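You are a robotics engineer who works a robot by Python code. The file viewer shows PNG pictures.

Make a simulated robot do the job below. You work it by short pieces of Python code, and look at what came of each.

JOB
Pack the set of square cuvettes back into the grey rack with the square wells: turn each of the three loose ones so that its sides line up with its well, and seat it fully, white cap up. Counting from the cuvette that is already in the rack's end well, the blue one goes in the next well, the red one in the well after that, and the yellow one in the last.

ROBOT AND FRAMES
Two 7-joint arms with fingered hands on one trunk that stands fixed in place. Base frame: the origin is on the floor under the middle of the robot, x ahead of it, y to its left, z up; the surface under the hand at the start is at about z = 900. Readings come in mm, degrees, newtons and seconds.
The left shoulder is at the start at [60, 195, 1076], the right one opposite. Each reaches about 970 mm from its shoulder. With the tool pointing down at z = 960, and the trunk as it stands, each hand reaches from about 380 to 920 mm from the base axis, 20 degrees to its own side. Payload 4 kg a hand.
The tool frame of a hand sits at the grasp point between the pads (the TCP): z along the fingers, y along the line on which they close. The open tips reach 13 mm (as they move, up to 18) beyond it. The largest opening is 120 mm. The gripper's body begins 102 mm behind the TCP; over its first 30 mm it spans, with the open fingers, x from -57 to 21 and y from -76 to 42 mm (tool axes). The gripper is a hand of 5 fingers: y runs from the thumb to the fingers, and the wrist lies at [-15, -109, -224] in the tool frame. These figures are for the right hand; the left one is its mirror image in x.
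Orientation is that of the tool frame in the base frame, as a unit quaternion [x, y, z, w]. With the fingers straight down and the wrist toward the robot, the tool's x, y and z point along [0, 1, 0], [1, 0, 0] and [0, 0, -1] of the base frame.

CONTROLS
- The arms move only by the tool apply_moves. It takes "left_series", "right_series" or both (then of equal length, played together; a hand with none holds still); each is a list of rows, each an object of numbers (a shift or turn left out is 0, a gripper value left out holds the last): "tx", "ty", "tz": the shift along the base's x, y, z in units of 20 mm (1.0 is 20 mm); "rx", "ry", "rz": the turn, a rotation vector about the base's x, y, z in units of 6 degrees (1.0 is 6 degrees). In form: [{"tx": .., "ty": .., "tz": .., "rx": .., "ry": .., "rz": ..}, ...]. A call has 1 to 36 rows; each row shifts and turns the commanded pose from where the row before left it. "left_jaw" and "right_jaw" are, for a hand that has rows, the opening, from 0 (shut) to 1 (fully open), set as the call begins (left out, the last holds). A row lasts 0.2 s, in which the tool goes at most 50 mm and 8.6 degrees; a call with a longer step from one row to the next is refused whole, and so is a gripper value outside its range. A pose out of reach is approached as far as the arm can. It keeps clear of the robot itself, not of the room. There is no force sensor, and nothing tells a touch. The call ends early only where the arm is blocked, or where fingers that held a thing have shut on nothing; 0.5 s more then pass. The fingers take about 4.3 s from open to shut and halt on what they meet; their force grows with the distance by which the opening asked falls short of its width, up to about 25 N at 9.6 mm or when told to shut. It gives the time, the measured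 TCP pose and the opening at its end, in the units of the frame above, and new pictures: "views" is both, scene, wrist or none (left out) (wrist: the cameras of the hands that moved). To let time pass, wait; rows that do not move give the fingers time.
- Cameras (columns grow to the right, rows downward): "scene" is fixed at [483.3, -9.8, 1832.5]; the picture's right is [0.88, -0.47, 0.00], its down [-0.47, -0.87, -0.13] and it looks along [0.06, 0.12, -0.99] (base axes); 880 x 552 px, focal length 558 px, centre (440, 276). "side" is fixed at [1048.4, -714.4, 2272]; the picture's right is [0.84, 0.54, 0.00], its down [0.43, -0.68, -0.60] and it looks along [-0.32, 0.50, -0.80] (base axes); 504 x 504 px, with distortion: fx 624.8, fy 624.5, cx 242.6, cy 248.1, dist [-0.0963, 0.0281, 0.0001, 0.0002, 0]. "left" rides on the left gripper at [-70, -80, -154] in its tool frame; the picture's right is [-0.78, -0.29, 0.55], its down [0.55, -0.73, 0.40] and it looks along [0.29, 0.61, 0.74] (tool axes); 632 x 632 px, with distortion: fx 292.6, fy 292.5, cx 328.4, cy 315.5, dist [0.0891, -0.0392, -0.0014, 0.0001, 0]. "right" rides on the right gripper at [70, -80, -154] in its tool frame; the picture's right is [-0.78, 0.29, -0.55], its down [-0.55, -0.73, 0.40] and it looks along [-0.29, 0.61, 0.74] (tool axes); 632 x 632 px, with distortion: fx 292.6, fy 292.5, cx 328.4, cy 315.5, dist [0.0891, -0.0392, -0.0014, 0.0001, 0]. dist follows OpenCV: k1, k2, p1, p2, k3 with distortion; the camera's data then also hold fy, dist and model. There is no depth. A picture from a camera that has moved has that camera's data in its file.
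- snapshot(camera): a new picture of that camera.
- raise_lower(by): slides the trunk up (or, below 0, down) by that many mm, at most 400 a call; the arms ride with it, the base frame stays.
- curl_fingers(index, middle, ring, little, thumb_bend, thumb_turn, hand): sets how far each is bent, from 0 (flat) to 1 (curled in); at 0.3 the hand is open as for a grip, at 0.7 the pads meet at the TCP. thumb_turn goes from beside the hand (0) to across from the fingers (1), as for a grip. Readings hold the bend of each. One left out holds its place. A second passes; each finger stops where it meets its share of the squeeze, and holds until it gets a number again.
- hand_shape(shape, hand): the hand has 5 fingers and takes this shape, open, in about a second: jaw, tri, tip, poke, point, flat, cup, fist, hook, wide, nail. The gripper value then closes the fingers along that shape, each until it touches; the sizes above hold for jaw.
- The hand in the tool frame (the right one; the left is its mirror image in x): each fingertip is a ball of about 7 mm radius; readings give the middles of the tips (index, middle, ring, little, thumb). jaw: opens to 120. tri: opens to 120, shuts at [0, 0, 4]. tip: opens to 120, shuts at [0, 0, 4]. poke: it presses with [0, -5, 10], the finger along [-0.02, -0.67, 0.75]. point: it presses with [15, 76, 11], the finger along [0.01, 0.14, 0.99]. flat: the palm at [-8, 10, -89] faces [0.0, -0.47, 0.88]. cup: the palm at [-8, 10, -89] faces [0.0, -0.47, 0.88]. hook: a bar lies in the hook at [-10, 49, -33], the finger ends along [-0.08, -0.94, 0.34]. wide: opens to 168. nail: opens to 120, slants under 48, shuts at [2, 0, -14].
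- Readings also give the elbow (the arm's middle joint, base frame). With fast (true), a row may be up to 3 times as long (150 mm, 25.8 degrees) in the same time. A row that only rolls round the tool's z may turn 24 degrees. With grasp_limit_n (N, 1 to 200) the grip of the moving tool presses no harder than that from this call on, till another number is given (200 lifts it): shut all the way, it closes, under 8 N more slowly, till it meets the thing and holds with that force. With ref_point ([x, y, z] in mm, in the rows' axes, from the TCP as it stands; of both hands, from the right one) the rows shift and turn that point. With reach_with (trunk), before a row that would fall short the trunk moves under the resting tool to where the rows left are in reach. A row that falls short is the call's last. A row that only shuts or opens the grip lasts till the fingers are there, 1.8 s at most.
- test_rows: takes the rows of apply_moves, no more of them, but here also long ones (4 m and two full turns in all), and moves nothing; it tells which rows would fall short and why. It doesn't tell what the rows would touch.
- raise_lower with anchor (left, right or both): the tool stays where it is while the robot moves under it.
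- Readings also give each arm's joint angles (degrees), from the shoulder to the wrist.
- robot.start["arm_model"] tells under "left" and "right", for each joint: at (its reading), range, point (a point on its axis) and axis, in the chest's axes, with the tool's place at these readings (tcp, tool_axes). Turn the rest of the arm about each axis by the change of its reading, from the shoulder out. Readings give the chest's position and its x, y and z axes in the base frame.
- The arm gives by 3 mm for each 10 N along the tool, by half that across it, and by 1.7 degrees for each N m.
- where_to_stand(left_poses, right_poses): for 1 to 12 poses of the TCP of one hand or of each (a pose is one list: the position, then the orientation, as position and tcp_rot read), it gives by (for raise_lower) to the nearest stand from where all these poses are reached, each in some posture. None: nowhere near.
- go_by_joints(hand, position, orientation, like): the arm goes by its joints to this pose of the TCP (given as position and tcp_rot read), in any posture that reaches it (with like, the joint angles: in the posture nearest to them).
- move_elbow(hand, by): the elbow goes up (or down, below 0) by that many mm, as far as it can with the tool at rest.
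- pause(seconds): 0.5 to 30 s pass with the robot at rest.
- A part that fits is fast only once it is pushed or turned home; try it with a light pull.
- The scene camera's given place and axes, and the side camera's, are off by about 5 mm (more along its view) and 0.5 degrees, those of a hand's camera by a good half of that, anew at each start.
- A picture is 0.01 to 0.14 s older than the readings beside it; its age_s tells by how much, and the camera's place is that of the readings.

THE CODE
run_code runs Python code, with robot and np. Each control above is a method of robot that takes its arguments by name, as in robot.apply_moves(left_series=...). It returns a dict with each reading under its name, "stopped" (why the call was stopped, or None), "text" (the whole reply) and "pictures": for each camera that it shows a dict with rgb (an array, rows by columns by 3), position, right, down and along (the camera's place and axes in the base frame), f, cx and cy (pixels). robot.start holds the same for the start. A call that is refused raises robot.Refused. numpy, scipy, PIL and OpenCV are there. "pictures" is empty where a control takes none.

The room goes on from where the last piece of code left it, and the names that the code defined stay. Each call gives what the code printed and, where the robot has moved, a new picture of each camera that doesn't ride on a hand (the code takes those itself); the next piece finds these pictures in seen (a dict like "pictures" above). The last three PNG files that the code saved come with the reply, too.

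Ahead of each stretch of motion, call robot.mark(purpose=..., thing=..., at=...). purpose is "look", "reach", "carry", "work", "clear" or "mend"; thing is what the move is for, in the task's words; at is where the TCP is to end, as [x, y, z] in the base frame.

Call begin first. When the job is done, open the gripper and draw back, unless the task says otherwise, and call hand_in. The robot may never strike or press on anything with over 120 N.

Request:
begin()

```text
The code runs in /workdir/runs/start0.
clock: 0.0
left_position: [616.9, 339.0, 1149.8]
left_tcp_rot: [0.707, 0.707, -0.001, -0.001]
left_opening: 119.5
left_shape: jaw
left_bend: [0.3, 0.3, 0.3, 0.3, 0.3, 0.97]
left_fingertips: [[-6.1, 67.2, 4.7], [10.9, 66.7, 5.1], [28.5, 68.3, 0.1], [42.8, 69.1, -18.2], [0.4, -67.5, 2.0]]
left_joint angles: [1.0, 7.7, 2.7, 94.1, -25.9, 42.7, 8.3]
left_elbow: [145.9, 314.3, 1397.9]
right_position: [576.6, -230.9, 1180.3]
right_tcp_rot: [0.707, 0.708, -0.002, 0.0]
right_opening: 119.4
right_shape: jaw
right_bend: [0.3, 0.3, 0.3, 0.3, 0.3, 0.97]
right_fingertips: [[5.2, 66.7, 5.1], [-10.8, 66.9, 5.4], [-28.8, 68.1, 0.8], [-43.1, 69.2, -17.4], [0.2, -67.7, 1.8]]
right_joint angles: [-9.8, 1.5, 6.7, 104.7, -36.9, 46.5, 29.0]
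right_elbow: [103.5, -301.2, 1411.3]
trunk travel left (down, up): [-498.0, 92.0]
chest position: [1.5, 0.7, 1076.0]
chest axes: [[1.0, 0.0, -0.0016], [0.0, 1.0, -0.0002], [0.0016, 0.0002, 1.0]]
at 0 s; pictures: scene, side
```

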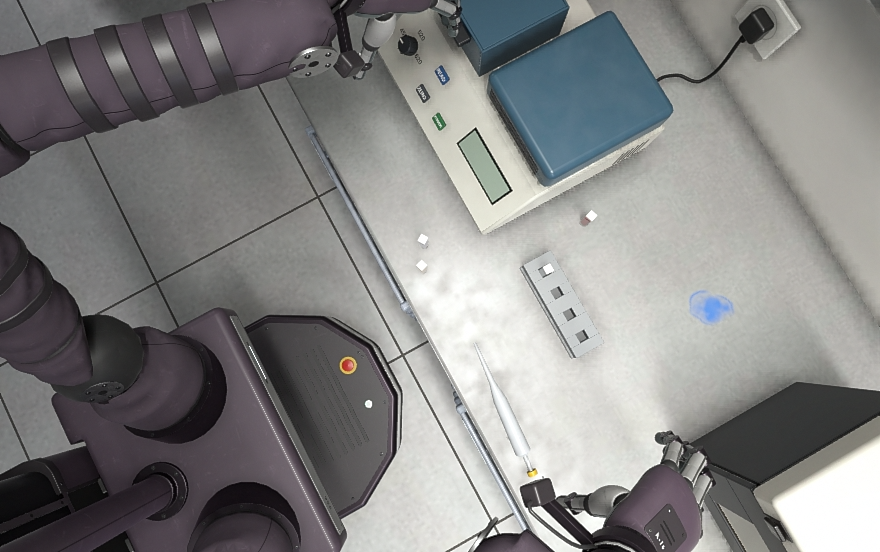

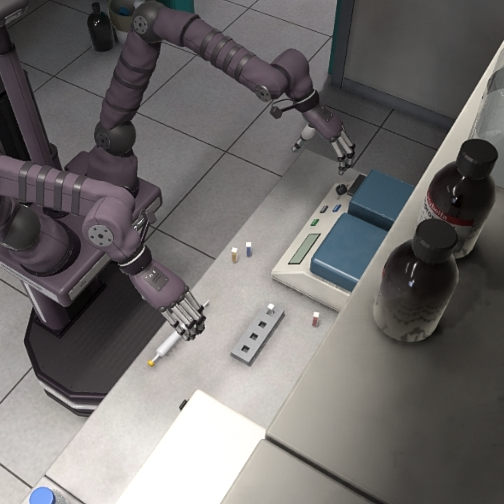

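```python
from PIL import Image
import cv2
print(robot.start.keys())
P=robot.start['pictures']
for k,v in P.items(): print(k,{a:b for a,b in v.items() if a!='rgb'})
def crop(rgb,box,s,name):
    im=Image.fromarray(np.asarray(rgb).astype(np.uint8)).crop(box); im=im.resize((im.width*s,im.height*s),Image.BICUBIC); im.save(name)
crop(P['scene']['rgb'],(400,190,640,370),5,'a.png')
crop(P['side']['rgb'],(210,225,340,375),7,'b.png')
r=robot.snapshot(camera='right'); print(r['text'])
R0=r['pictures']['right']; Image.fromarray(R0['rgb']).save('c.png')
print(robot.start['arm_model'])
```

```text
dict_keys(['stopped', 'text', 'clock', 'left_position', 'left_tcp_rot', 'left_opening', 'left_shape', 'left_bend', 'left_fingertips', 'left_joint angles', 'left_elbow', 'right_position', 'right_tcp_rot', 'right_opening', 'right_shape', 'right_bend', 'right_fingertips', 'right_joint angles', 'right_elbow', 'trunk travel left (down, up)', 'chest position', 'chest axes', 'pictures', 'arm_model'])
scene {'position': array([ 483.3,   -9.8, 1832.5]), 'right': array([ 0.8818, -0.4717,  0.    ]), 'down': array([-0.4674, -0.8738, -0.1342]), 'along': array([ 0.0633,  0.1183, -0.991 ]), 'f': 557.9, 'cx': 440.0, 'cy': 276.0, 'age_s': 0.115}
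right {'position': array([ 497.5, -161.3, 1334.8]), 'right': array([ 0.2927, -0.7845,  0.5466]), 'down': array([-0.7345, -0.5505, -0.3969]), 'along': array([ 0.6123, -0.2852, -0.7374]), 'f': 292.6, 'cx': 328.4, 'cy': 315.5, 'fy': 292.5, 'dist': array([ 0.0891, -0.0392, -0.0014,  0.0001,  0.    ]), 'model': 'radial', 'age_s': 0.118}
left {'position': array([ 536. ,  269.7, 1303.7]), 'right': array([-0.2912, -0.785 , -0.5468]), 'down': array([-0.7359,  0.549 , -0.3963]), 'along': array([ 0.6113,  0.287 , -0.7375]), 'f': 292.6, 'cx': 328.4, 'cy': 315.5, 'fy': 292.5, 'dist': array([ 0.0891, -0.0392, -0.0014,  0.0001,  0.    ]), 'model': 'radial', 'age_s': 0.099}
side {'position': array([1048.4, -714.4, 2272. ]), 'right': array([0.8435, 0.5371, 0.    ]), 'down': array([ 0.4303, -0.6758, -0.5985]), 'along': array([-0.3215,  0.5049, -0.8011]), 'f': 624.8, 'cx': 242.6, 'cy': 248.1, 'fy': 624.5, 'dist': array([-0.0963,  0.0281,  0.0001,  0.0002,  0.    ]), 'model': 'radial', 'age_s': 0.115}
taken
{'left': {'at': [0.98, 7.73, 2.66, 94.12, -25.85, 42.7, 8.32], 'range': [[-129.0, 129.0], [-84.0, 118.0], [-147.0, 147.0], [2.0, 147.0], [-164.0, 164.0], [-115.0, 115.0], [-172.0, 172.0]], 'point': [[58.6, 137.5, -155.7], [58.3, 194.4, 0.4], [72.4, 230.6, 98.7], [142.5, 312.1, 323.9], [261.0, 313.6, 338.0], [503.8, 354.2, 300.1], [546.1, 354.2, 244.3]], 'axis': [[-0.0015, 0.3427, 0.9395], [-0.0166, 0.9393, -0.3427], [-0.1331, -0.3418, -0.9303], [0.0294, 0.9369, -0.3484], [-0.9786, 0.098, 0.1811], [0.1153, 0.9895, 0.0876], [-0.6035, -0.0002, 0.7974]], 'slides': [False, False, False, False, False, False, False], 'tcp': [612.9, 339.3, 76.7], 'tool_axes': [[0.0, 1.0, 0.0002], [1.0, 0.0, 0.0021], [0.0021, 0.0002, -1.0]]}, 'right': {'at': [-9.81, 1.52, 6.65, 104.66, -36.89, 46.47, 29.02], 'range':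 [[-129.0, 129.0], [-84.0, 118.0], [-147.0, 147.0], [2.0, 147.0], [-164.0, 164.0], [-115.0, 115.0], [-172.0, 172.0]], 'point': [[58.6, -137.8, -155.8], [58.3, -194.8, 0.3], [60.9, -230.6, 99.8], [103.1, -303.8, 334.5], [217.4, -273.7, 350.6], [464.1, -245.8, 329.6], [506.3, -245.8, 273.8]], 'axis': [[0.0015, 0.3431, -0.9393], [-0.1708, 0.9256, 0.3378], [0.0246, -0.3387, 0.9406], [-0.2838, 0.8998, 0.3315], [0.9212, 0.3519, -0.1664], [-0.3869, 0.8745, -0.2924], [0.6035, 0.0004, -0.7974]], 'slides': [False, False, False, False, False, False, False], 'tcp': [573.2, -230.7, 106.1], 'tool_axes': [[-0.0001, 1.0, 0.0004], [1.0, 0.0001, 0.0021], [0.0021, 0.0004, -1.0]]}}
at 0 s; pictures: a.png, b.png, c.png
```

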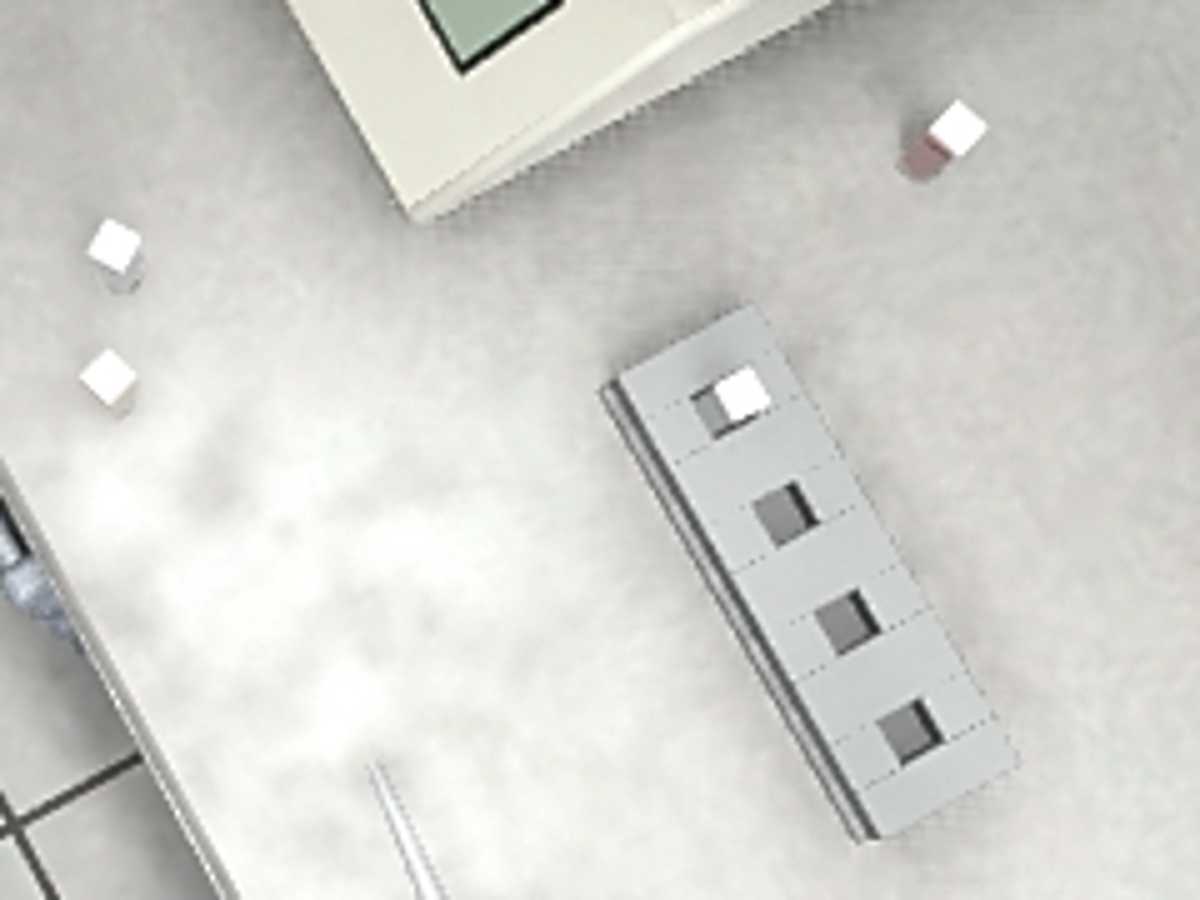

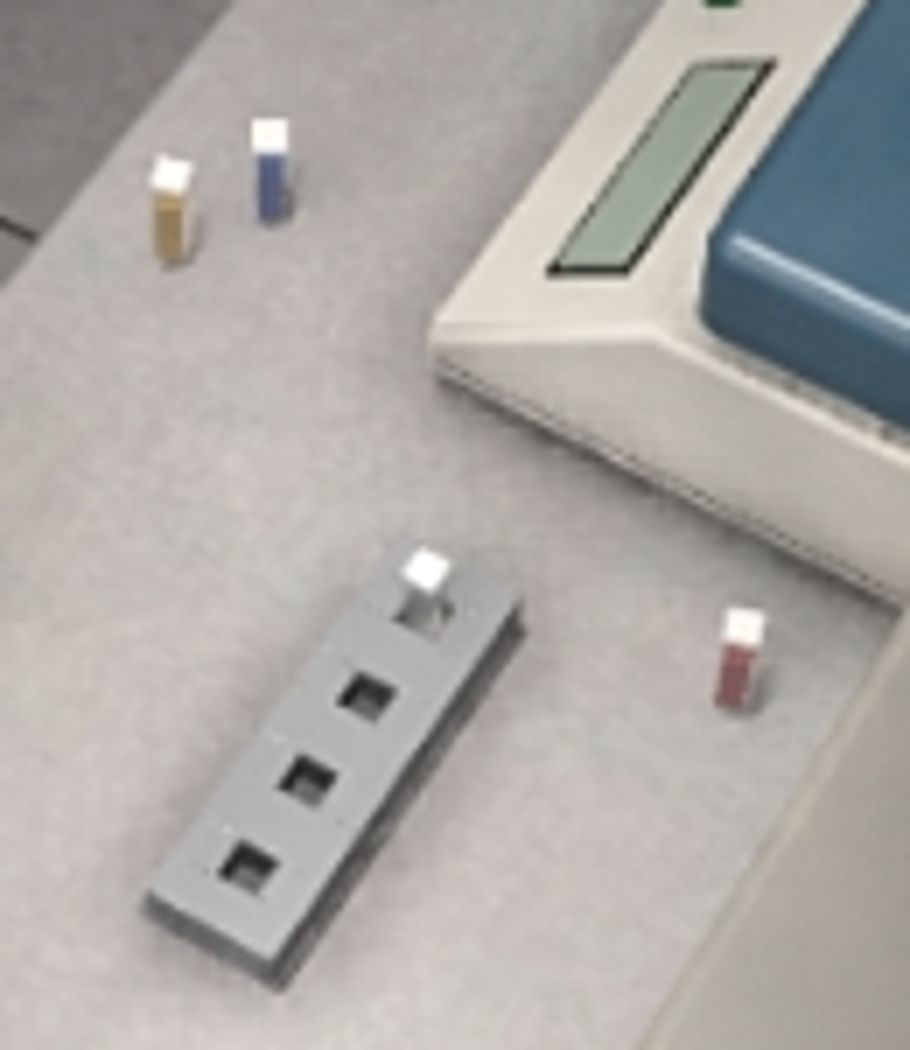

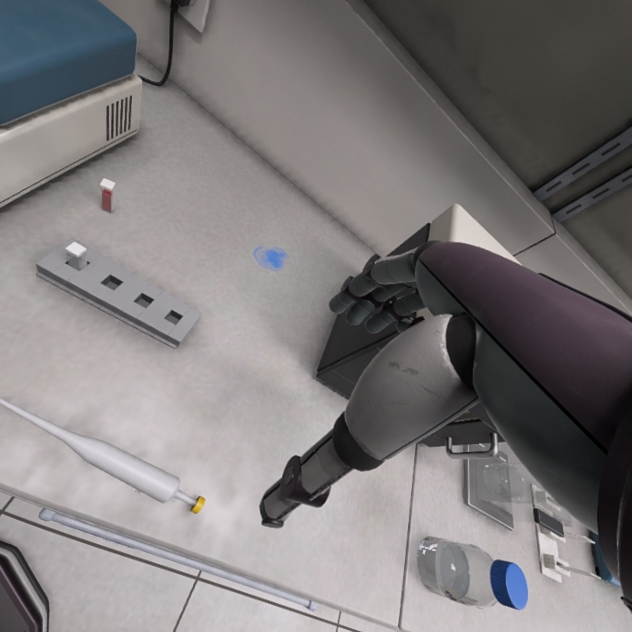

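```python
from scipy.spatial.transform import Rotation as Rot
from scipy.optimize import least_squares
np.set_printoptions(precision=2,suppress=True,linewidth=150)
def Kd(c):
    return np.array([[c['f'],0,c['cx']],[0,c.get('fy',c['f']),c['cy']],[0,0,1.]]), np.array(c.get('dist',np.zeros(5)),float)
def Rc(c):
    M=np.array([c['right'],c['down'],c['along']],float).T
    u,s,vt=np.linalg.svd(M); return u@vt
def ray(c,uv):
    K,d=Kd(c); p=cv2.undistortPointsIter(np.array([[uv]],float),K,d,None,None,(3,100,1e-9))[0,0]
    v=Rc(c)@np.array([p[0],p[1],1]); return np.array(c['position'],float),v/np.linalg.norm(v)
def proj(c,X):
    K,d=Kd(c); X=np.atleast_2d(X).astype(float); Y=(X-c['position'])@Rc(c)
    return cv2.projectPoints(Y,np.zeros(3),np.zeros(3),K,d)[0][:,0]
def onz(c,uv,z):
    o,v=ray(c,uv); return o+v*(z-o[2])/v[2]
def tri(obs):
    A=np.zeros((3,3));b=np.zeros(3)
    for c,uv in obs:
        o,v=ray(c,uv); M=np.eye(3)-np.outer(v,v); A+=M;b+=M@o
    X=np.linalg.solve(A,b); return X,[proj(c,X)[0]-uv for c,uv in obs]
def avg(cam,n=8):
    ims=[];
    for i in range(n):
        p=robot.snapshot(camera=cam)['pictures'][cam]; ims.append(p['rgb'].astype(float))
    p=dict(p); p['rgb']=np.mean(ims,0); p['sd']=np.std(ims,0).mean(); return p
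S0=avg('scene',4);D0=avg('side',4);R0=avg('right',4);L0=avg('left',4)
print(S0['sd'],D0['sd'],R0['sd'],L0['sd'])
crop(L0['rgb'],(0,0,632,632),2,'a.png')
crop(R0['rgb'],(20,165,220,365),6,'b.png')
def sc(x,y): return (400+x/5-.5,190+y/5-.5)
def sd(x,y): return (210+x/7-.5,225+y/7-.5)
for n,a,b in [('blue',(115,245),(270,131)),('yel',(108,377),(172,171)),('red',(958,128),(744,621)),('ref',(743,392),(427,566)),('w1',(786,514),(367,696)),('w2',(848,622),(307,780)),('w3',(910,731),(248,866))]:
    print(n,tri([(S0,sc(*a)),(D0,sd(*b))]))
```

```text
0.62120822347288 0.6025844975945336 2.432567992364633 1.845109510158297
blue (array([532.53, 150.32, 954.12]), [array([-2.58,  9.33]), array([ 5.57, -1.72])])
yel (array([510.8 , 114.74, 951.86]), [array([-2.75,  8.9 ]), array([ 5.45, -1.39])])
red (array([787.58,  55.25, 959.65]), [array([-2.47,  9.64]), array([ 5.92, -2.5 ])])
ref (array([684.13,  13.69, 960.74]), [array([-2.78,  9.74]), array([ 6.17, -1.96])])
w1 (array([684.73, -26.17, 927.45]), [array([-2.79,  9.27]), array([ 6.13, -1.72])])
w2 (array([684.91, -66.13, 927.07]), [array([-2.9 ,  9.33]), array([ 6.29, -1.59])])
w3 (array([ 685.37, -105.74,  926.25]), [array([-2.93,  9.14]), array([ 6.26, -1.42])])
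at 0 s; pictures: a.png, b.png
```

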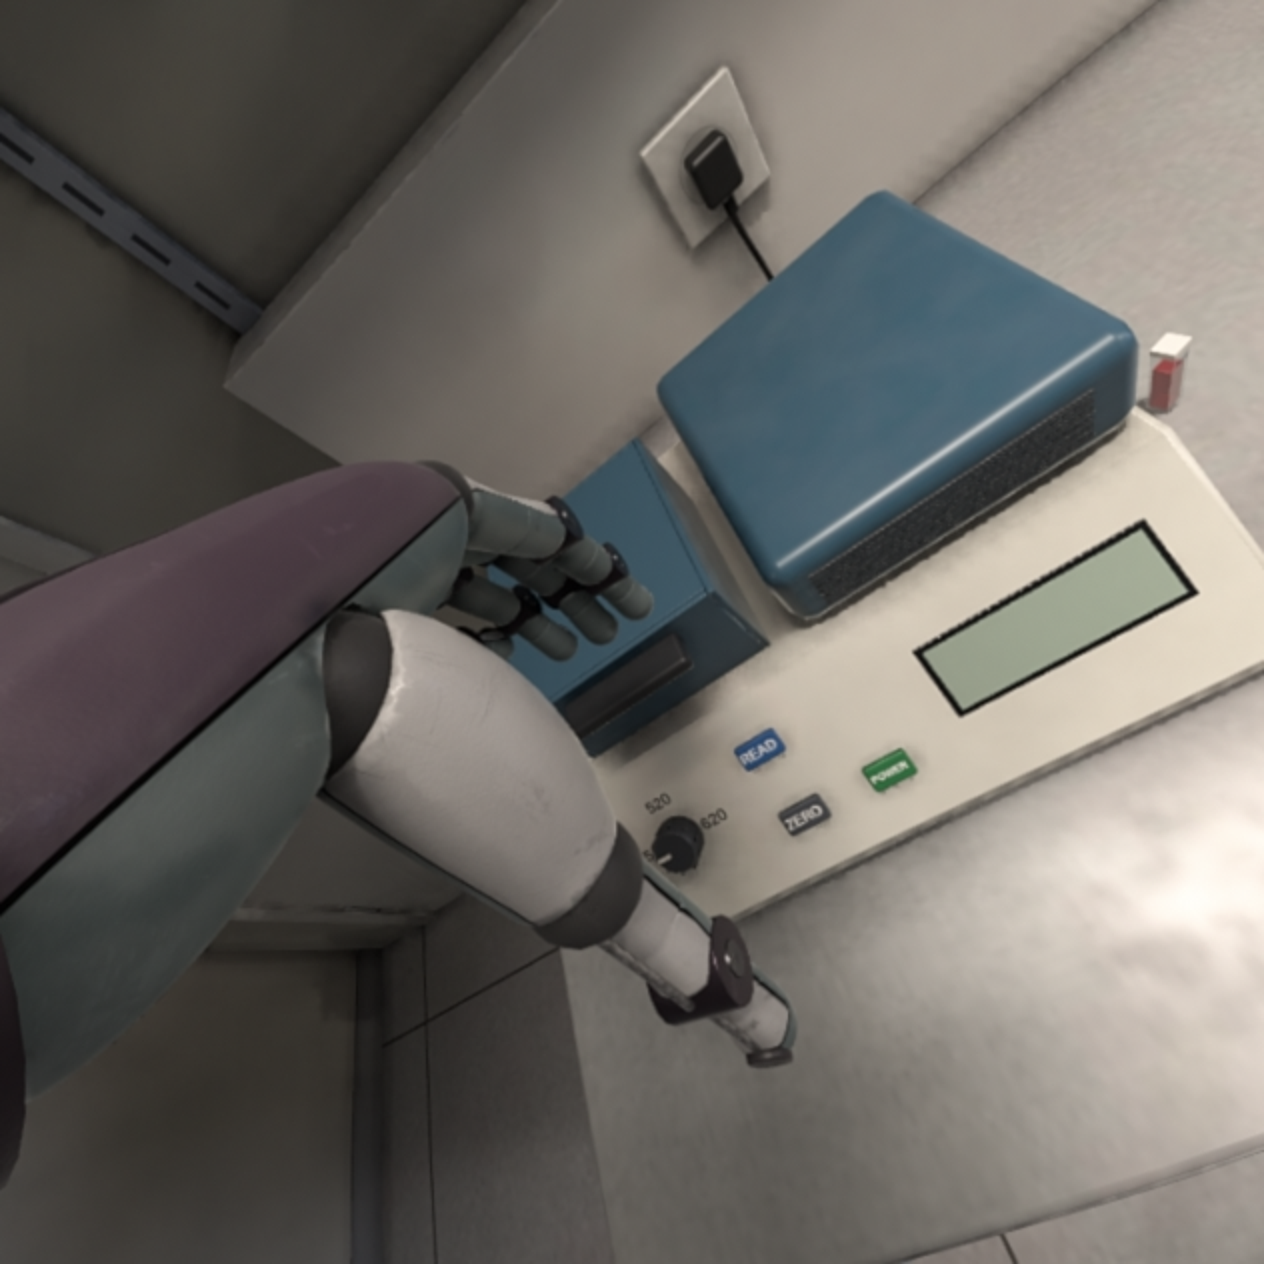

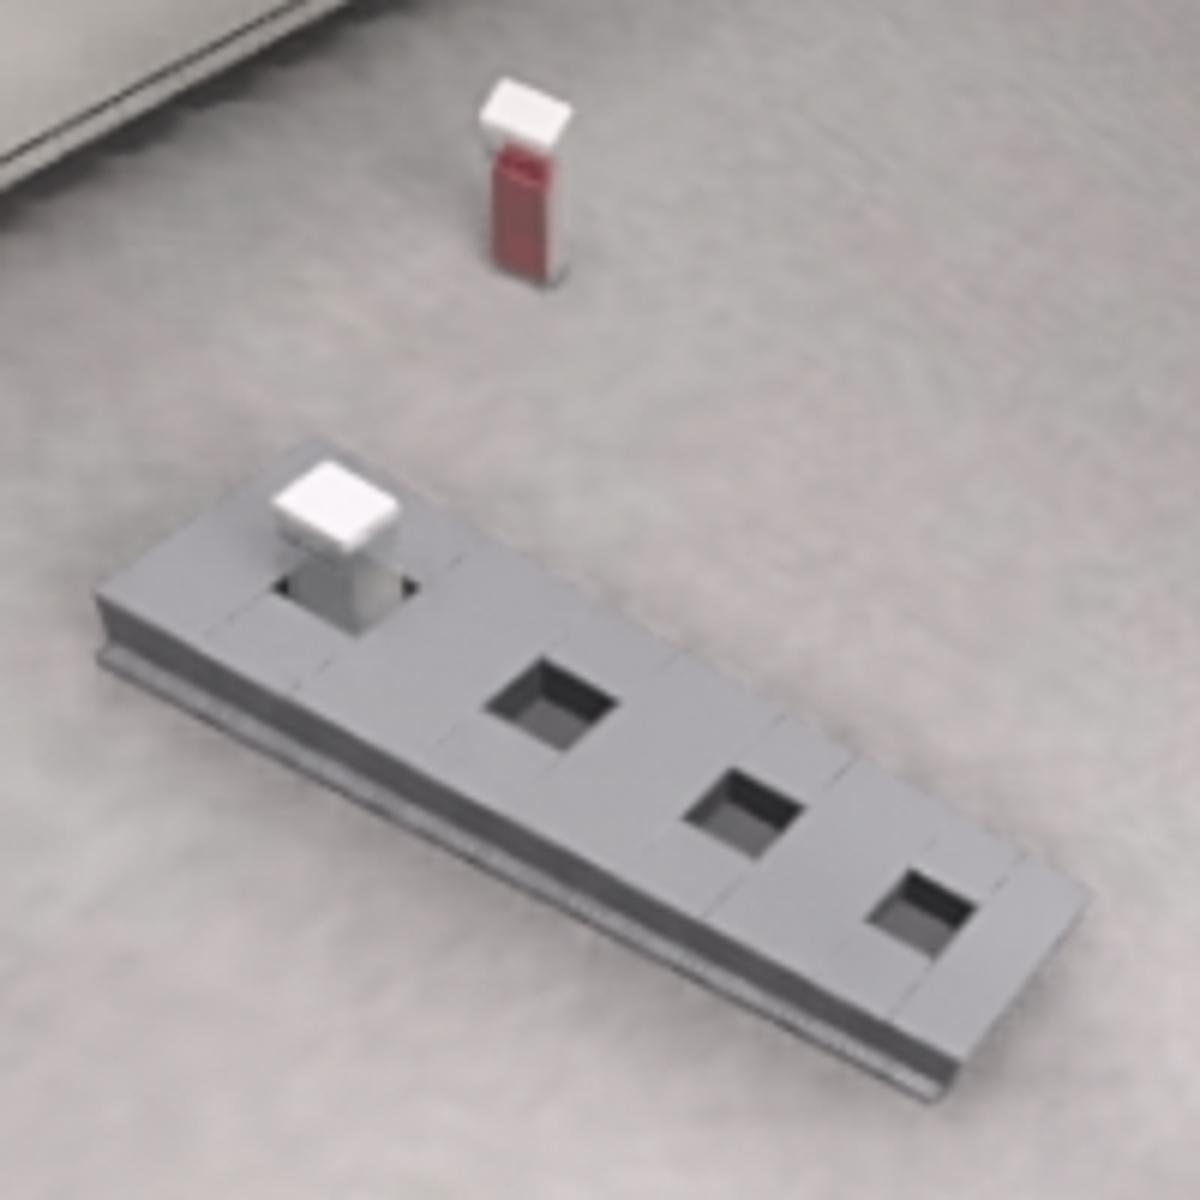

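```python
from PIL import ImageDraw
def pose(r,h='right'): return np.array(r[h+'_position'],float),Rot.from_quat(r[h+'_tcp_rot']).as_matrix()
def tips(r,h='right'):
    p,R=pose(r,h); return p+np.array(r[h+'_fingertips'])@R.T
def zoom(c,box,s,pts=None,lines=None,gain=1.0):
    im=Image.fromarray(np.clip(np.asarray(c['rgb'])*gain,0,255).astype(np.uint8)).crop(box); im=im.resize((im.width*s,im.height*s),Image.BICUBIC)
    d=ImageDraw.Draw(im); T=lambda p:((p[0]+.5-box[0])*s,(p[1]+.5-box[1])*s)
    if pts is not None:
        for p in pts:
            x,y=T(p); d.ellipse((x-3,y-3,x+3,y+3),fill=(255,0,0))
    if lines is not None:
        for l in lines: d.line([T(p) for p in l],fill=(0,255,0),width=1)
    return im
def hcat(ims,name):
    W=sum(i.width for i in ims);H=max(i.height for i in ims);o=Image.new('RGB',(W,H));x=0
    for i in ims:o.paste(i,(x,0));x+=i.width
    o.save(name)
st=robot.start
tr=tips(st);tl=tips(st,'left')
hcat([zoom(S0,(540,410,730,550),5,proj(S0,tr)),zoom(S0,(340,0,480,100),5,proj(S0,tl))],'a.png')
hcat([zoom(D0,(130,270,220,350),8,proj(D0,tr)),zoom(D0,(280,110,370,190),8,proj(D0,tl))],'b.png')
zoom(R0,(240,240,440,540),4,proj(R0,tr),gain=1.5).save('c.png')
def rr(x,y): return (20+x/6-.5,165+y/6-.5)
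for n,a,b,c in [('red',(958,128),(744,621),(527,110)),('ref',(743,392),(427,566),(336,505)),('w1',(786,514),(367,696),(552,704)),('w2',(848,622),(307,780),(744,812)),('w3',(910,731),(248,866),(921,914))]:
    print(n,tri([(S0,sc(*a)),(R0,rr(*c))]),tri([(D0,sd(*b)),(R0,rr(*c))]))
print(tri([(L0,(1171/2-.5,345/2-.5)),(R0,rr(527,110))]))
```

```text
red (array([818.93,  71.77, 904.95]), [array([0.09, 0.01]), array([-0.13,  0.01])]) (array([778.55,  42.05, 958.93]), [array([ 0.07, -0.12]), array([0.23, 0.26])])
ref (array([708.63,  28.64, 899.57]), [array([-1.32, -0.02]), array([ 2.06, -0.49])]) (array([675.19,   0.06, 964.17]), [array([ 0.26, -0.36]), array([0.87, 0.87])])
w1 (array([710.69, -14.67, 860.2 ]), [array([-0.94, -0.07]), array([ 1.32, -0.35])]) (array([676.15, -38.54, 932.36]), [array([ 0.61, -0.66]), array([1.34, 1.56])])
w2 (array([713.53, -58.52, 852.58]), [array([-0.43, -0.07]), array([ 0.57, -0.14])]) (array([676.23, -77.61, 931.88]), [array([ 0.81, -0.73]), array([1.34, 1.82])])
w3 (array([ 716.78, -103.35,  842.64]), [array([0.15, 0.04]), array([-0.18,  0.04])]) (array([ 676.6 , -116.18,  930.14]), [array([ 0.88, -0.66]), array([1.09, 1.75])])
(array([787.55,  48.94, 946.83]), [array([-0.07, -0.1 ]), array([-0.07,  0.08])])
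at 0 s; pictures: a.png, b.png, c.png
```

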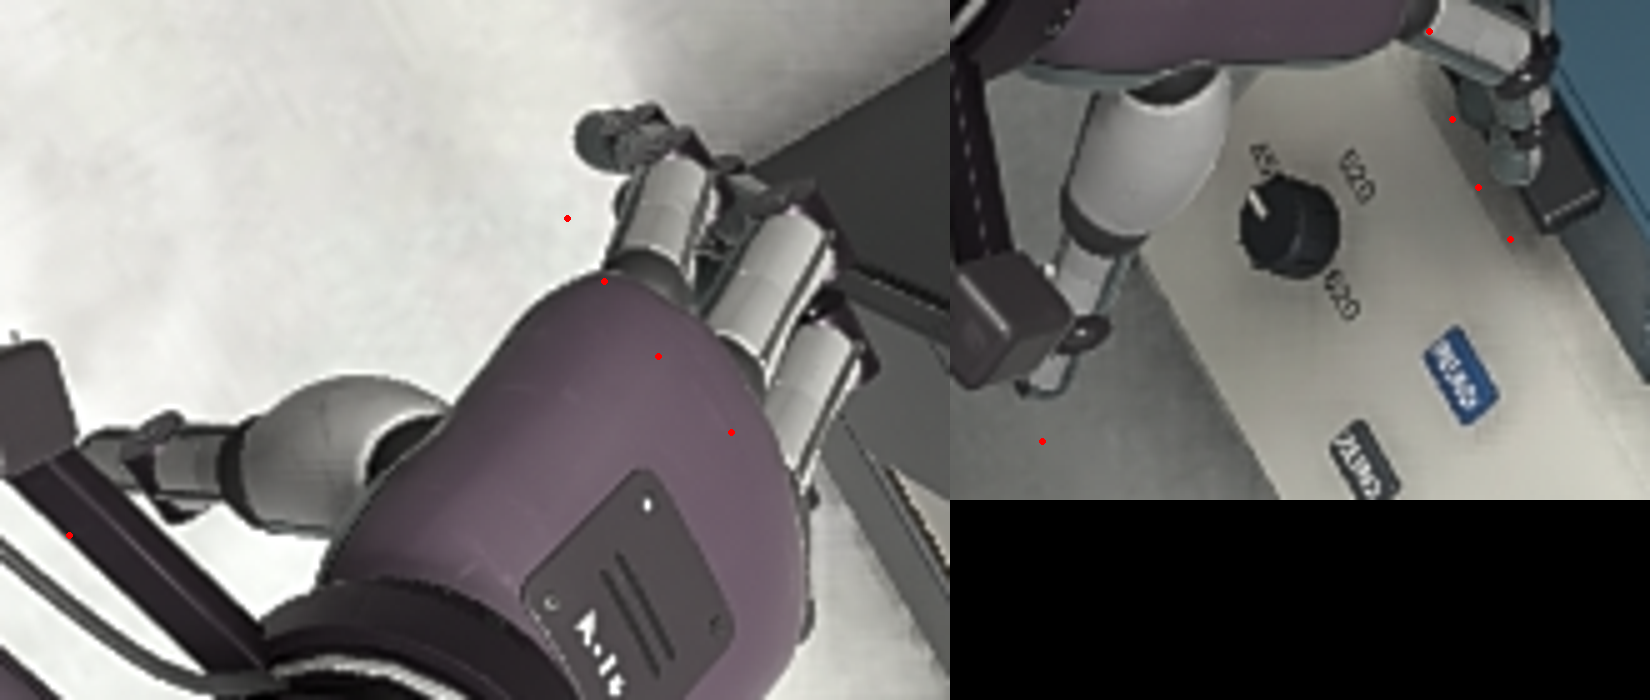

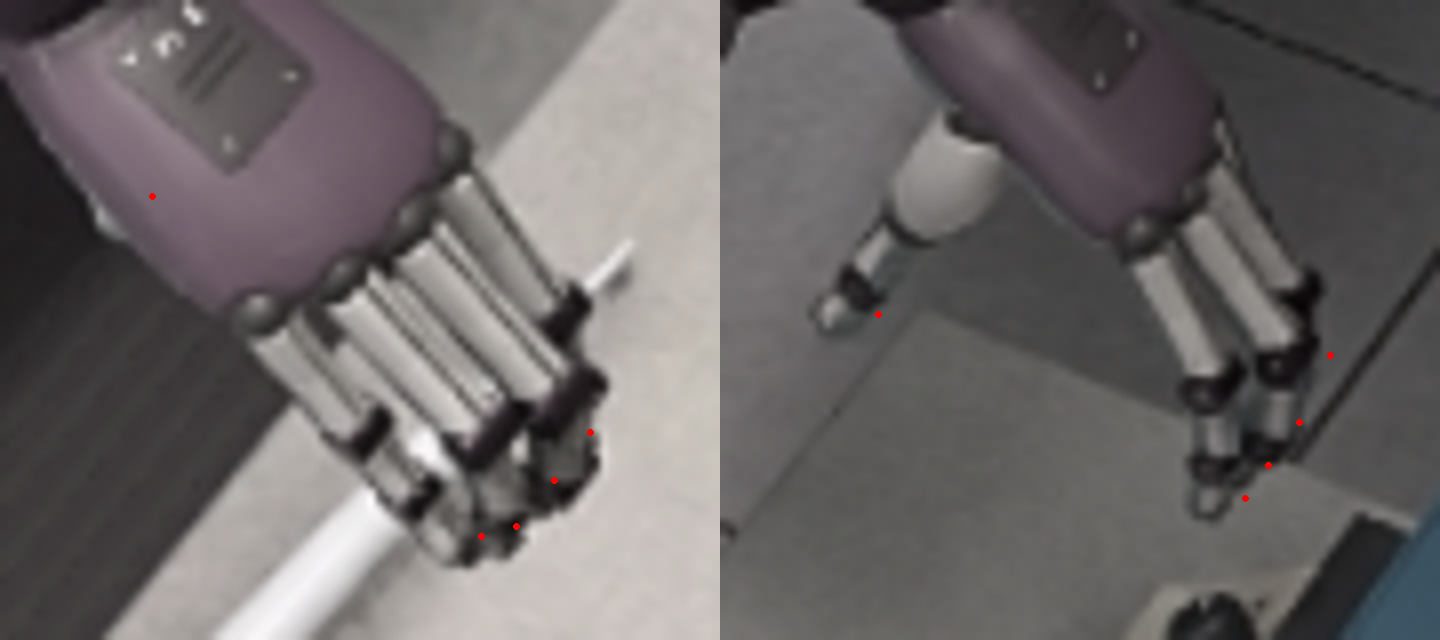

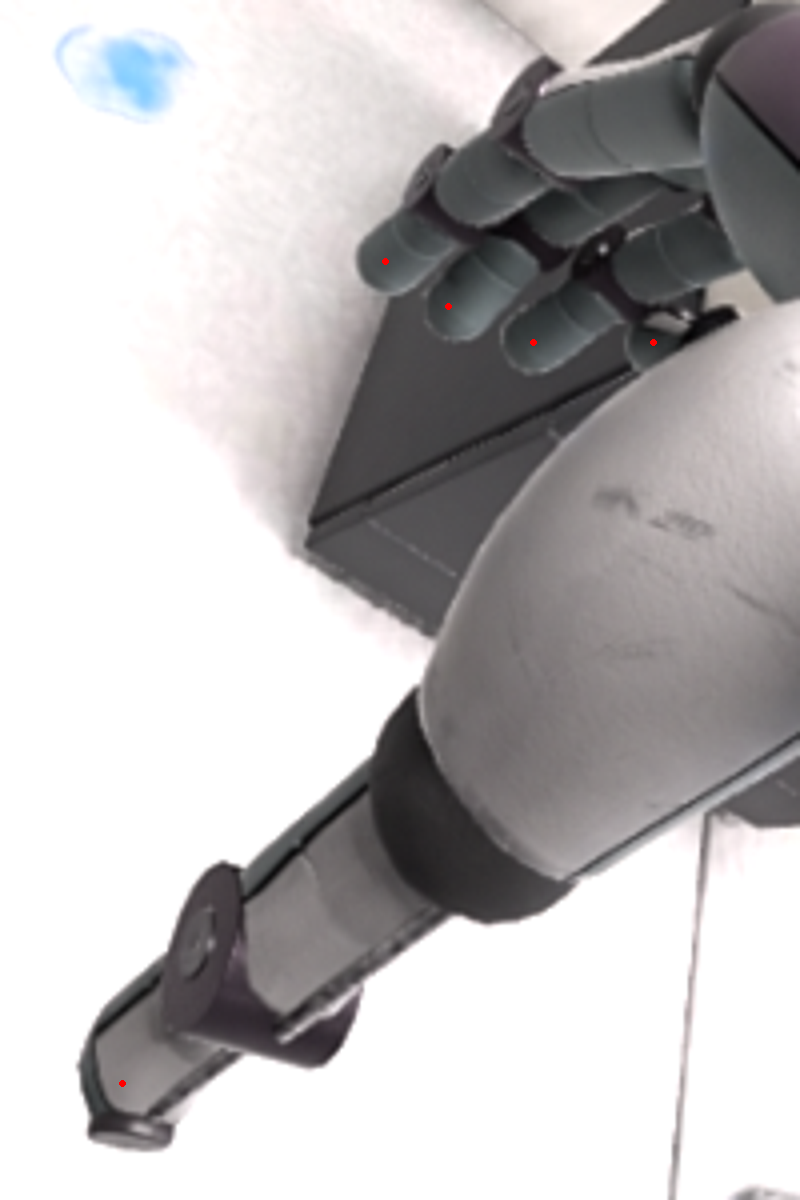

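```python
def z_(box,s,x,y): return (box[0]+x/s-.5,box[1]+y/s-.5)
ll=lambda x,y:(x/2-.5,y/2-.5)
OBS={
'blue':{'S':sc(115,245),'D':sd(270,131)},
'yel':{'S':sc(108,377),'D':sd(172,171)},
'red':{'S':sc(958,128),'D':sd(744,621),'R':rr(527,110),'L':ll(1171,345)},
'ref':{'S':sc(743,392),'D':sd(427,566),'R':rr(336,505)},
'w1':{'S':sc(786,514),'D':sd(367,696),'R':rr(552,704)},
'w2':{'S':sc(848,622),'D':sd(307,780),'R':rr(744,812)},
'w3':{'S':sc(910,731),'D':sd(248,866),'R':rr(921,914)},
'c1':{'S':sc(617,376),'R':rr(95,594)},
'c2':{'S':sc(752,301),'D':sd(522,595),'R':rr(320,434)},
'c3':{'S':sc(1021,763),'D':sd(272,964),'R':rr(1093,893)},
'c4':{'S':sc(882,838),'D':sd(147,893),'R':rr(960,1061)},
'lcd1':{'S':sc(462,75),'D':sd(546,276),'L':ll(1198,593)},
'lcd2':{'S':sc(566,2),'D':sd(631,275),'L':ll(1146,519)},
'lcd3':{'D':sd(777,58),'L':ll(913,652),'S':(476,127.5)},
'pow':{'S':(438.5,121),'L':ll(889,769),'D':(315,222)},
'read':{'S':(442,74.5),'L':ll(759,749),'D':(336.5,208)},
'pip':{'S':(532,473),'D':(150.5,362.5),'R':(198,504)},
'redb':{'S':sc(921,165),'D':sd(737,703),'R':rr(530,262),'L':ll(1162,403)},
}
KN=[('S',tr[0],z_((540,410),5,603,140)),('S',tl[0],z_((340,0),5,1518-950,163)),('S',tl[4],z_((340,0),5,1048-950,374)),
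('D',tl[4],z_((280,110),8,832-720,312)),('D',tl[0],z_((280,110),8,1209-720,499)),
('R',tr[0],z_((240,240),4,388,263)),('R',tr[1],z_((240,240),4,458,309)),('R',tr[2],z_((240,240),4,531,343))]
C0={'S':S0,'D':D0,'R':R0,'L':L0}
def adj(c,d):
    c=dict(c); M=Rot.from_rotvec(np.radians(d[3:6])).as_matrix()@Rc(c)
    c['position']=np.array(c['position'])+d[:3]; c['right'],c['down'],c['along']=M.T; return c
names=list(OBS)
X0=np.array([tri([(C0[k],np.array(u)) for k,u in OBS[n].items()])[0] for n in names])
def res(x):
    cs={k:adj(C0[k],x[6*i:6*i+6]) for i,k in enumerate('SDRL')}; X=x[24:].reshape(-1,3); o=[]
    for n,p in zip(names,X):
        for k,u in OBS[n].items(): o+=list((proj(cs[k],p)[0]-u)/.5)
    for k,p,u in KN: o+=list((proj(cs[k],p)[0]-u)/1.2)
    o+=list(x[:24]/np.array([6,6,8,.6,.6,.6]*2+[2.5,2.5,2.5,.3,.3,.3]*2))
    return np.array(o)
s=least_squares(res,np.r_[np.zeros(24),X0.ravel()],loss='soft_l1')
print(s.cost,s.x[:24].reshape(4,6))
PT=dict(zip(names,s.x[24:].reshape(-1,3)))
for n in names: print(n,PT[n])
dS,dD=s.x[:6],s.x[6:12]
S1=adj(S0,dS);D1=adj(D0,dD);R1=adj(R0,s.x[12:18]);L1=adj(L0,s.x[18:24])
print(s.fun[-24-16:-24])
hcat([zoom(S0,(412,229,434,251),20),zoom(S0,(411,255,433,277),20),zoom(S0,(578,205,600,227),20),zoom(S0,(536,258,558,280),20)],'a.png')
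```

```text
15.634447092448081 [[-9.24 -5.95 -6.08 -0.44  0.28 -0.56]
 [ 2.61 -2.69  3.75  0.13 -0.09 -0.45]
 [-1.45  1.24  1.91  0.22 -0.03 -0.12]
 [ 1.97  0.06 -1.73 -0.04  0.05  0.14]]
blue [531.09 147.89 949.96]
yel [509.02 111.75 949.49]
red [787.15  51.64 948.84]
ref [681.94  10.15 952.36]
w1 [681.88 -29.95 922.07]
w2 [681.77 -70.11 922.34]
w3 [ 681.71 -110.03  921.7 ]
c1 [656.58  35.97 920.01]
c2 [708.02  35.65 921.93]
c3 [ 708.29 -136.11  920.28]
c4 [ 657.18 -135.55  919.04]
lcd1 [654.47 141.97 954.63]
lcd2 [688.06 141.24 981.05]
lcd3 [688.18 259.34 980.18]
pow [647.79 306.43 951.85]
read [684.2  362.3  979.24]
pip [ 506.16 -259.69  911.26]
redb [788.81  51.45 897.66]
[-0.11  0.15  0.12 -0.21 -0.06 -0.6   0.51  0.69 -0.67  0.16  0.19  0.2  -1.42 -0.1   0.89  0.14]
at 0 s; pictures: a.png
```

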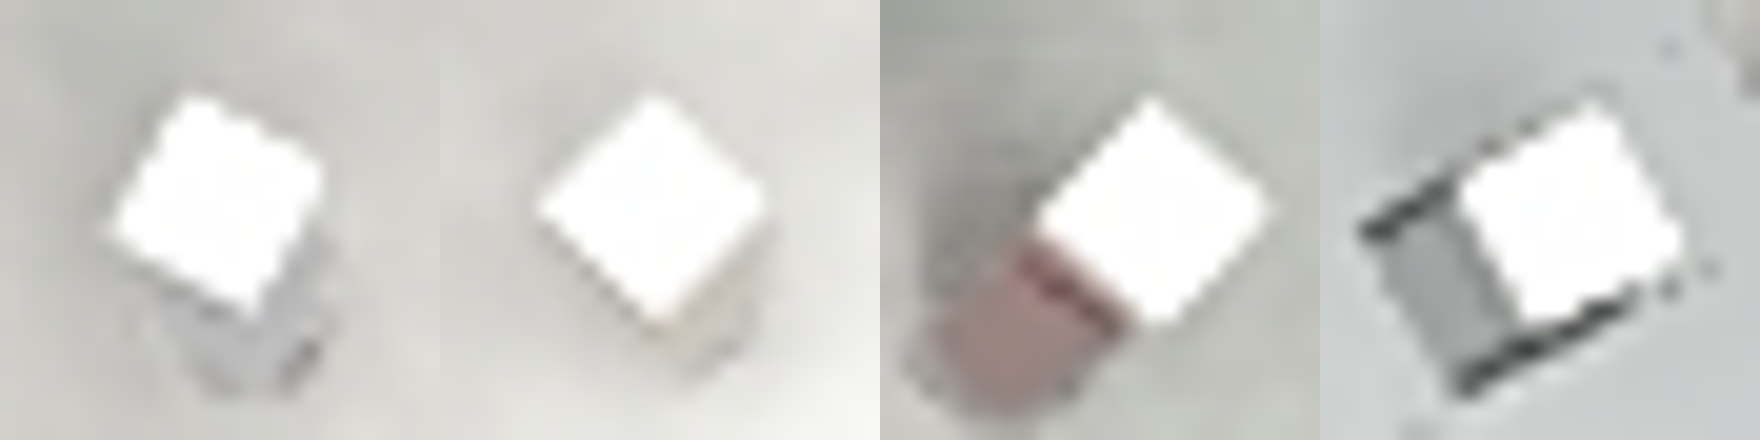

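```python
def sq(c,uvs,z):
    p=np.array([onz(c,u,z) for u in uvs]); e=np.roll(p,-1,0)-p
    a=np.degrees(np.arctan2(e[:,1],e[:,0])); a=(a+45)%90-45
    return p.mean(0),np.linalg.norm(e,axis=1),a,a.mean()
print('blue',sq(S1,[z_((412,229),20,*u) for u in [(188,85),(332,165),(250,315),(103,232)]],949))
print('yel',sq(S1,[z_((411,255),20,u[0]-440,u[1]) for u in [(655,88),(773,203),(657,325),(533,208)]],949))
print('red',sq(S1,[z_((578,205),20,u[0]-880,u[1]) for u in [(1150,90),(1276,208),(1160,333),(1030,222)]],949))
print('redR',sq(R1,[rr(*u) for u in [(506,78),(574,104),(550,138),(482,110)]],949))
print('ref',sq(R1,[rr(*u) for u in [(328,460),(401,505),(346,547),(272,501)]],952))
print('w1',sq(R1,[rr(*u) for u in [(543,656),(621,703),(564,753),(483,706)]],922))
print('w2',sq(R1,[rr(*u) for u in [(734,765),(806,810),(755,859),(681,816)]],922))
print('w3',sq(R1,[rr(*u) for u in [(912,867),(979,909),(931,961),(862,917)]],922))
# photometer
print(tri([(S1,sc(415,212)),(D1,sd(436,325))]))
print(tri([(S1,sc(680,25)),(D1,sd(655,328)),(L1,ll(1170,430))]))
print(tri([(S1,(551,176)),(D1,sd(728,240)),(L1,ll(1125,333))]))
print(tri([(S1,(671,111)),(L1,ll(885,195))]))
print(onz(S1,sc(425,224),903),onz(S1,sc(825,2),903))
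```

```text
blue (array([531.08, 148.21, 949.  ]), array([13.25, 13.81, 13.56, 13.73]), array([31.86, 33.15, 31.52, 31.88]), np.float64(32.10405839337791))
yel (array([509.13, 111.72, 949.  ]), array([13.2 , 13.41, 13.63, 13.65]), array([16.81, 18.12, 17.81, 16.28]), np.float64(17.25669320960297))
red (array([787.12,  51.37, 949.  ]), array([13.79, 14.09, 13.62, 14.76]), array([16.56, 17.97, 19.36, 18.62]), np.float64(18.126097812806517))
redR (array([788.26,  51.74, 949.  ]), array([12.16, 12.03, 12.11, 11.29]), array([22.66, 14.94, 19.18, 14.84]), np.float64(17.905561275303153))
ref (array([682.26,  10.18, 952.  ]), array([13.46, 13.24, 13.42, 13.03]), array([-1.54,  0.74, -2.44,  0.95]), np.float64(-0.5724966151491326))
w1 (array([681.93, -30.11, 922.  ]), array([16.39, 15.99, 16.33, 16.11]), array([-1.64, -0.7 , -1.22, -0.5 ]), np.float64(-1.01537124708649))
w2 (array([681.9 , -70.15, 922.  ]), array([16.47, 15.68, 16.03, 16.1 ]), array([-2.76, -2.1 , -1.29, -0.55]), np.float64(-1.6733181069544614))
w3 (array([ 681.67, -110.15,  922.  ]), array([16.44, 16.48, 16.6 , 16.13]), array([-2.7 , -2.73, -3.9 , -3.28]), np.float64(-3.1507105035419727))
(array([623.97, 114.44, 931.91]), [array([ 0.13, -0.47]), array([-0.29,  0.09])])
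(array([711.69, 114.63, 998.93]), [array([0.65, 0.64]), array([-0.08, -0.33]), array([-1.14,  0.77])])
(array([ 729.83,  121.5 , 1054.96]), [array([ 0.45, -1.49]), array([-0.69,  0.31]), array([0.46, 0.13])])
(array([ 929.97,  120.12, 1052.2 ]), [array([-0.2 ,  0.71]), array([-0.84, -0.03])])
[629.16 112.84 903.  ] [786.1 114.5 903. ]
at 0 s; pictures: none, as the robot has not moved
```

```python
RD=np.array([[0,1,0],[1,0,0],[0,0,-1.]]).T
def Ry(yaw): return Rot.from_euler('z',yaw,degrees=True).as_matrix()@RD
cur=robot.start
def mkrows(ps,Rs):
    rows=[]
    for i in range(1,len(ps)):
        d=(ps[i]-ps[i-1])/20; w=np.degrees(Rot.from_matrix(Rs[i]@Rs[i-1].T).as_rotvec())/6
        rows.append(dict(tx=float(d[0]),ty=float(d[1]),tz=float(d[2]),rx=float(w[0]),ry=float(w[1]),rz=float(w[2])))
    return rows
def path(p1,R1_,n,ctrl=(),rot=(0,1)):
    p0,R0_=pose(cur); cp=np.array([p0,*ctrl,p1],float)
    if R1_ is None: R1_=R0_
    t=np.linspace(0,1,n+1); u=t*t*(3-2*t)*.75+.25*t
    from math import comb
    m=len(cp)-1
    ps=[sum(comb(m,k)*a**k*(1-a)**(m-k)*cp[k] for k in range(m+1)) for a in u]
    w=Rot.from_matrix(R1_@R0_.T).as_rotvec()
    Rs=[Rot.from_rotvec(w*np.clip((a-rot[0])/(rot[1]-rot[0]),0,1)).as_matrix()@R0_ for a in u]
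    return ps,Rs
def show(r):
    p,R=pose(r); print('t',r['clock'],'stop',r['stopped'],'p',p,'rot',np.degrees(Rot.from_matrix(R@RD.T).as_rotvec()),'open',r['right_opening']); print(' tips',r['right_fingertips'],r['right_joint angles'])
def go(rows,**k):
    global cur
    cur=robot.apply_moves(right_series=rows,**k); show(cur); return cur
rows=mkrows(*path([531,148,985],Ry(32),16,ctrl=[[540,100,1130]]))
print(robot.test_rows(right_series=rows)['text'])
q=lambda y:list(Rot.from_matrix(Ry(y)).as_quat())
print(robot.where_to_stand(right_poses=[[531,148,940]+q(32),[509,112,940]+q(17),[787,51,940]+q(18),[682,-30,940]+q(0),[682,-110,940]+q(0)])['text'])
robot.mark(purpose='reach',thing='blue cuvette',at=[531,148,985])
cur=robot.hand_shape(shape='tip',hand='right'); show(cur); print(cur['text'])
```

```text
every row is in reach
right fingertips at the last pose, as now bent (base frame): [[584.0, 189.0, 981.0], [593.0, 175.0, 981.0], [603.0, 161.0, 986.0], [611.0, 148.0, 1004.0], [473.0, 113.0, 983.0]]
by: 0.0
t 0.9 stop None p [ 576.3 -231.  1180.7] rot [-0.16  0.16  0.08] open 120.0
 tips [[0.1, 66.9, 4.8], [-8.1, -7.4, -52.4], [-24.5, -10.7, -59.5], [-38.2, -11.3, -67.6], [0.2, -66.9, 1.7]] [-9.8, 1.5, 6.7, 104.6, -36.9, 46.6, 29.0]
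clock: 0.9
left_position: [616.7, 338.8, 1149.9]
left_tcp_rot: [0.707, 0.707, -0.001, -0.001]
left_opening: 119.5
left_shape: jaw
left_bend: [0.3, 0.3, 0.3, 0.3, 0.3, 0.97]
left_fingertips: [[-6.1, 67.2, 4.7], [10.9, 66.7, 5.1], [28.5, 68.3, 0.1], [42.8, 69.1, -18.2], [0.4, -67.5, 2.0]]
left_joint angles: [1.0, 7.7, 2.7, 94.1, -25.8, 42.8, 8.3]
left_elbow: [145.9, 314.3, 1397.9]
right_position: [576.3, -231.0, 1180.7]
right_tcp_rot: [0.707, 0.708, -0.002, 0.0]
right_opening: 120.0
right_shape: tip
right_bend: [0.3, 0.91, 0.92, 0.92, 0.3, 0.97]
right_fingertips: [[0.1, 66.9, 4.8], [-8.1, -7.4, -52.4], [-24.5, -10.7, -59.5], [-38.2, -11.3, -67.6], [0.2, -66.9, 1.7]]
right_joint angles: [-9.8, 1.5, 6.7, 104.6, -36.9, 46.6, 29.0]
right_elbow: [103.5, -301.2, 1411.3]
trunk travel left (down, up): [-498.0, 92.0]
chest position: [1.4, 0.7, 1076.0]
chest axes: [[1.0, 0.0, -0.0015], [0.0, 1.0, -0.0002], [0.0015, 0.0002, 1.0]]
at 1 s; pictures: scene, side
```

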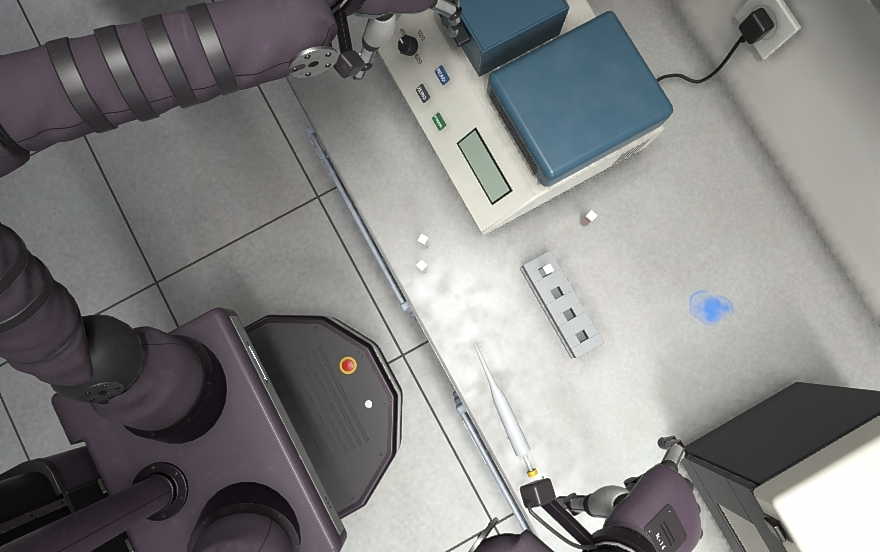

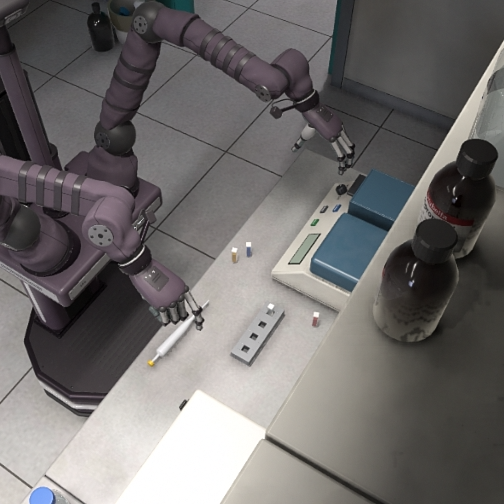

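```python
rows=mkrows(*path([531,148,985],Ry(32),17,ctrl=[[540,100,1130]]))
go(rows,right_jaw=0.25)
H1=avg('right',6); H1r=cur
zoom(H1,(0,0,632,632),2,np.r_[proj(H1,tips(cur)[[0,4]]),proj(H1,[PT[k] for k in ['blue','yel','ref','w1','w2','w3','red','lcd1','lcd2','lcd3','pow','read']])]).save('a.png')
```

```text
t 5.5 stop None p [530.8 148.7 984.6] rot [ 0.08  0.08 32.  ] open 27.4
 tips [[-0.4, 21.4, 4.9], [-8.9, -7.5, -56.5], [-23.8, -9.7, -64.4], [-37.3, -11.3, -73.4], [0.4, -22.0, 3.4]] [-32.3, 31.7, 9.2, 116.7, -76.3, 23.0, 71.5]
at 6 s; pictures: scene, side, a.png
```

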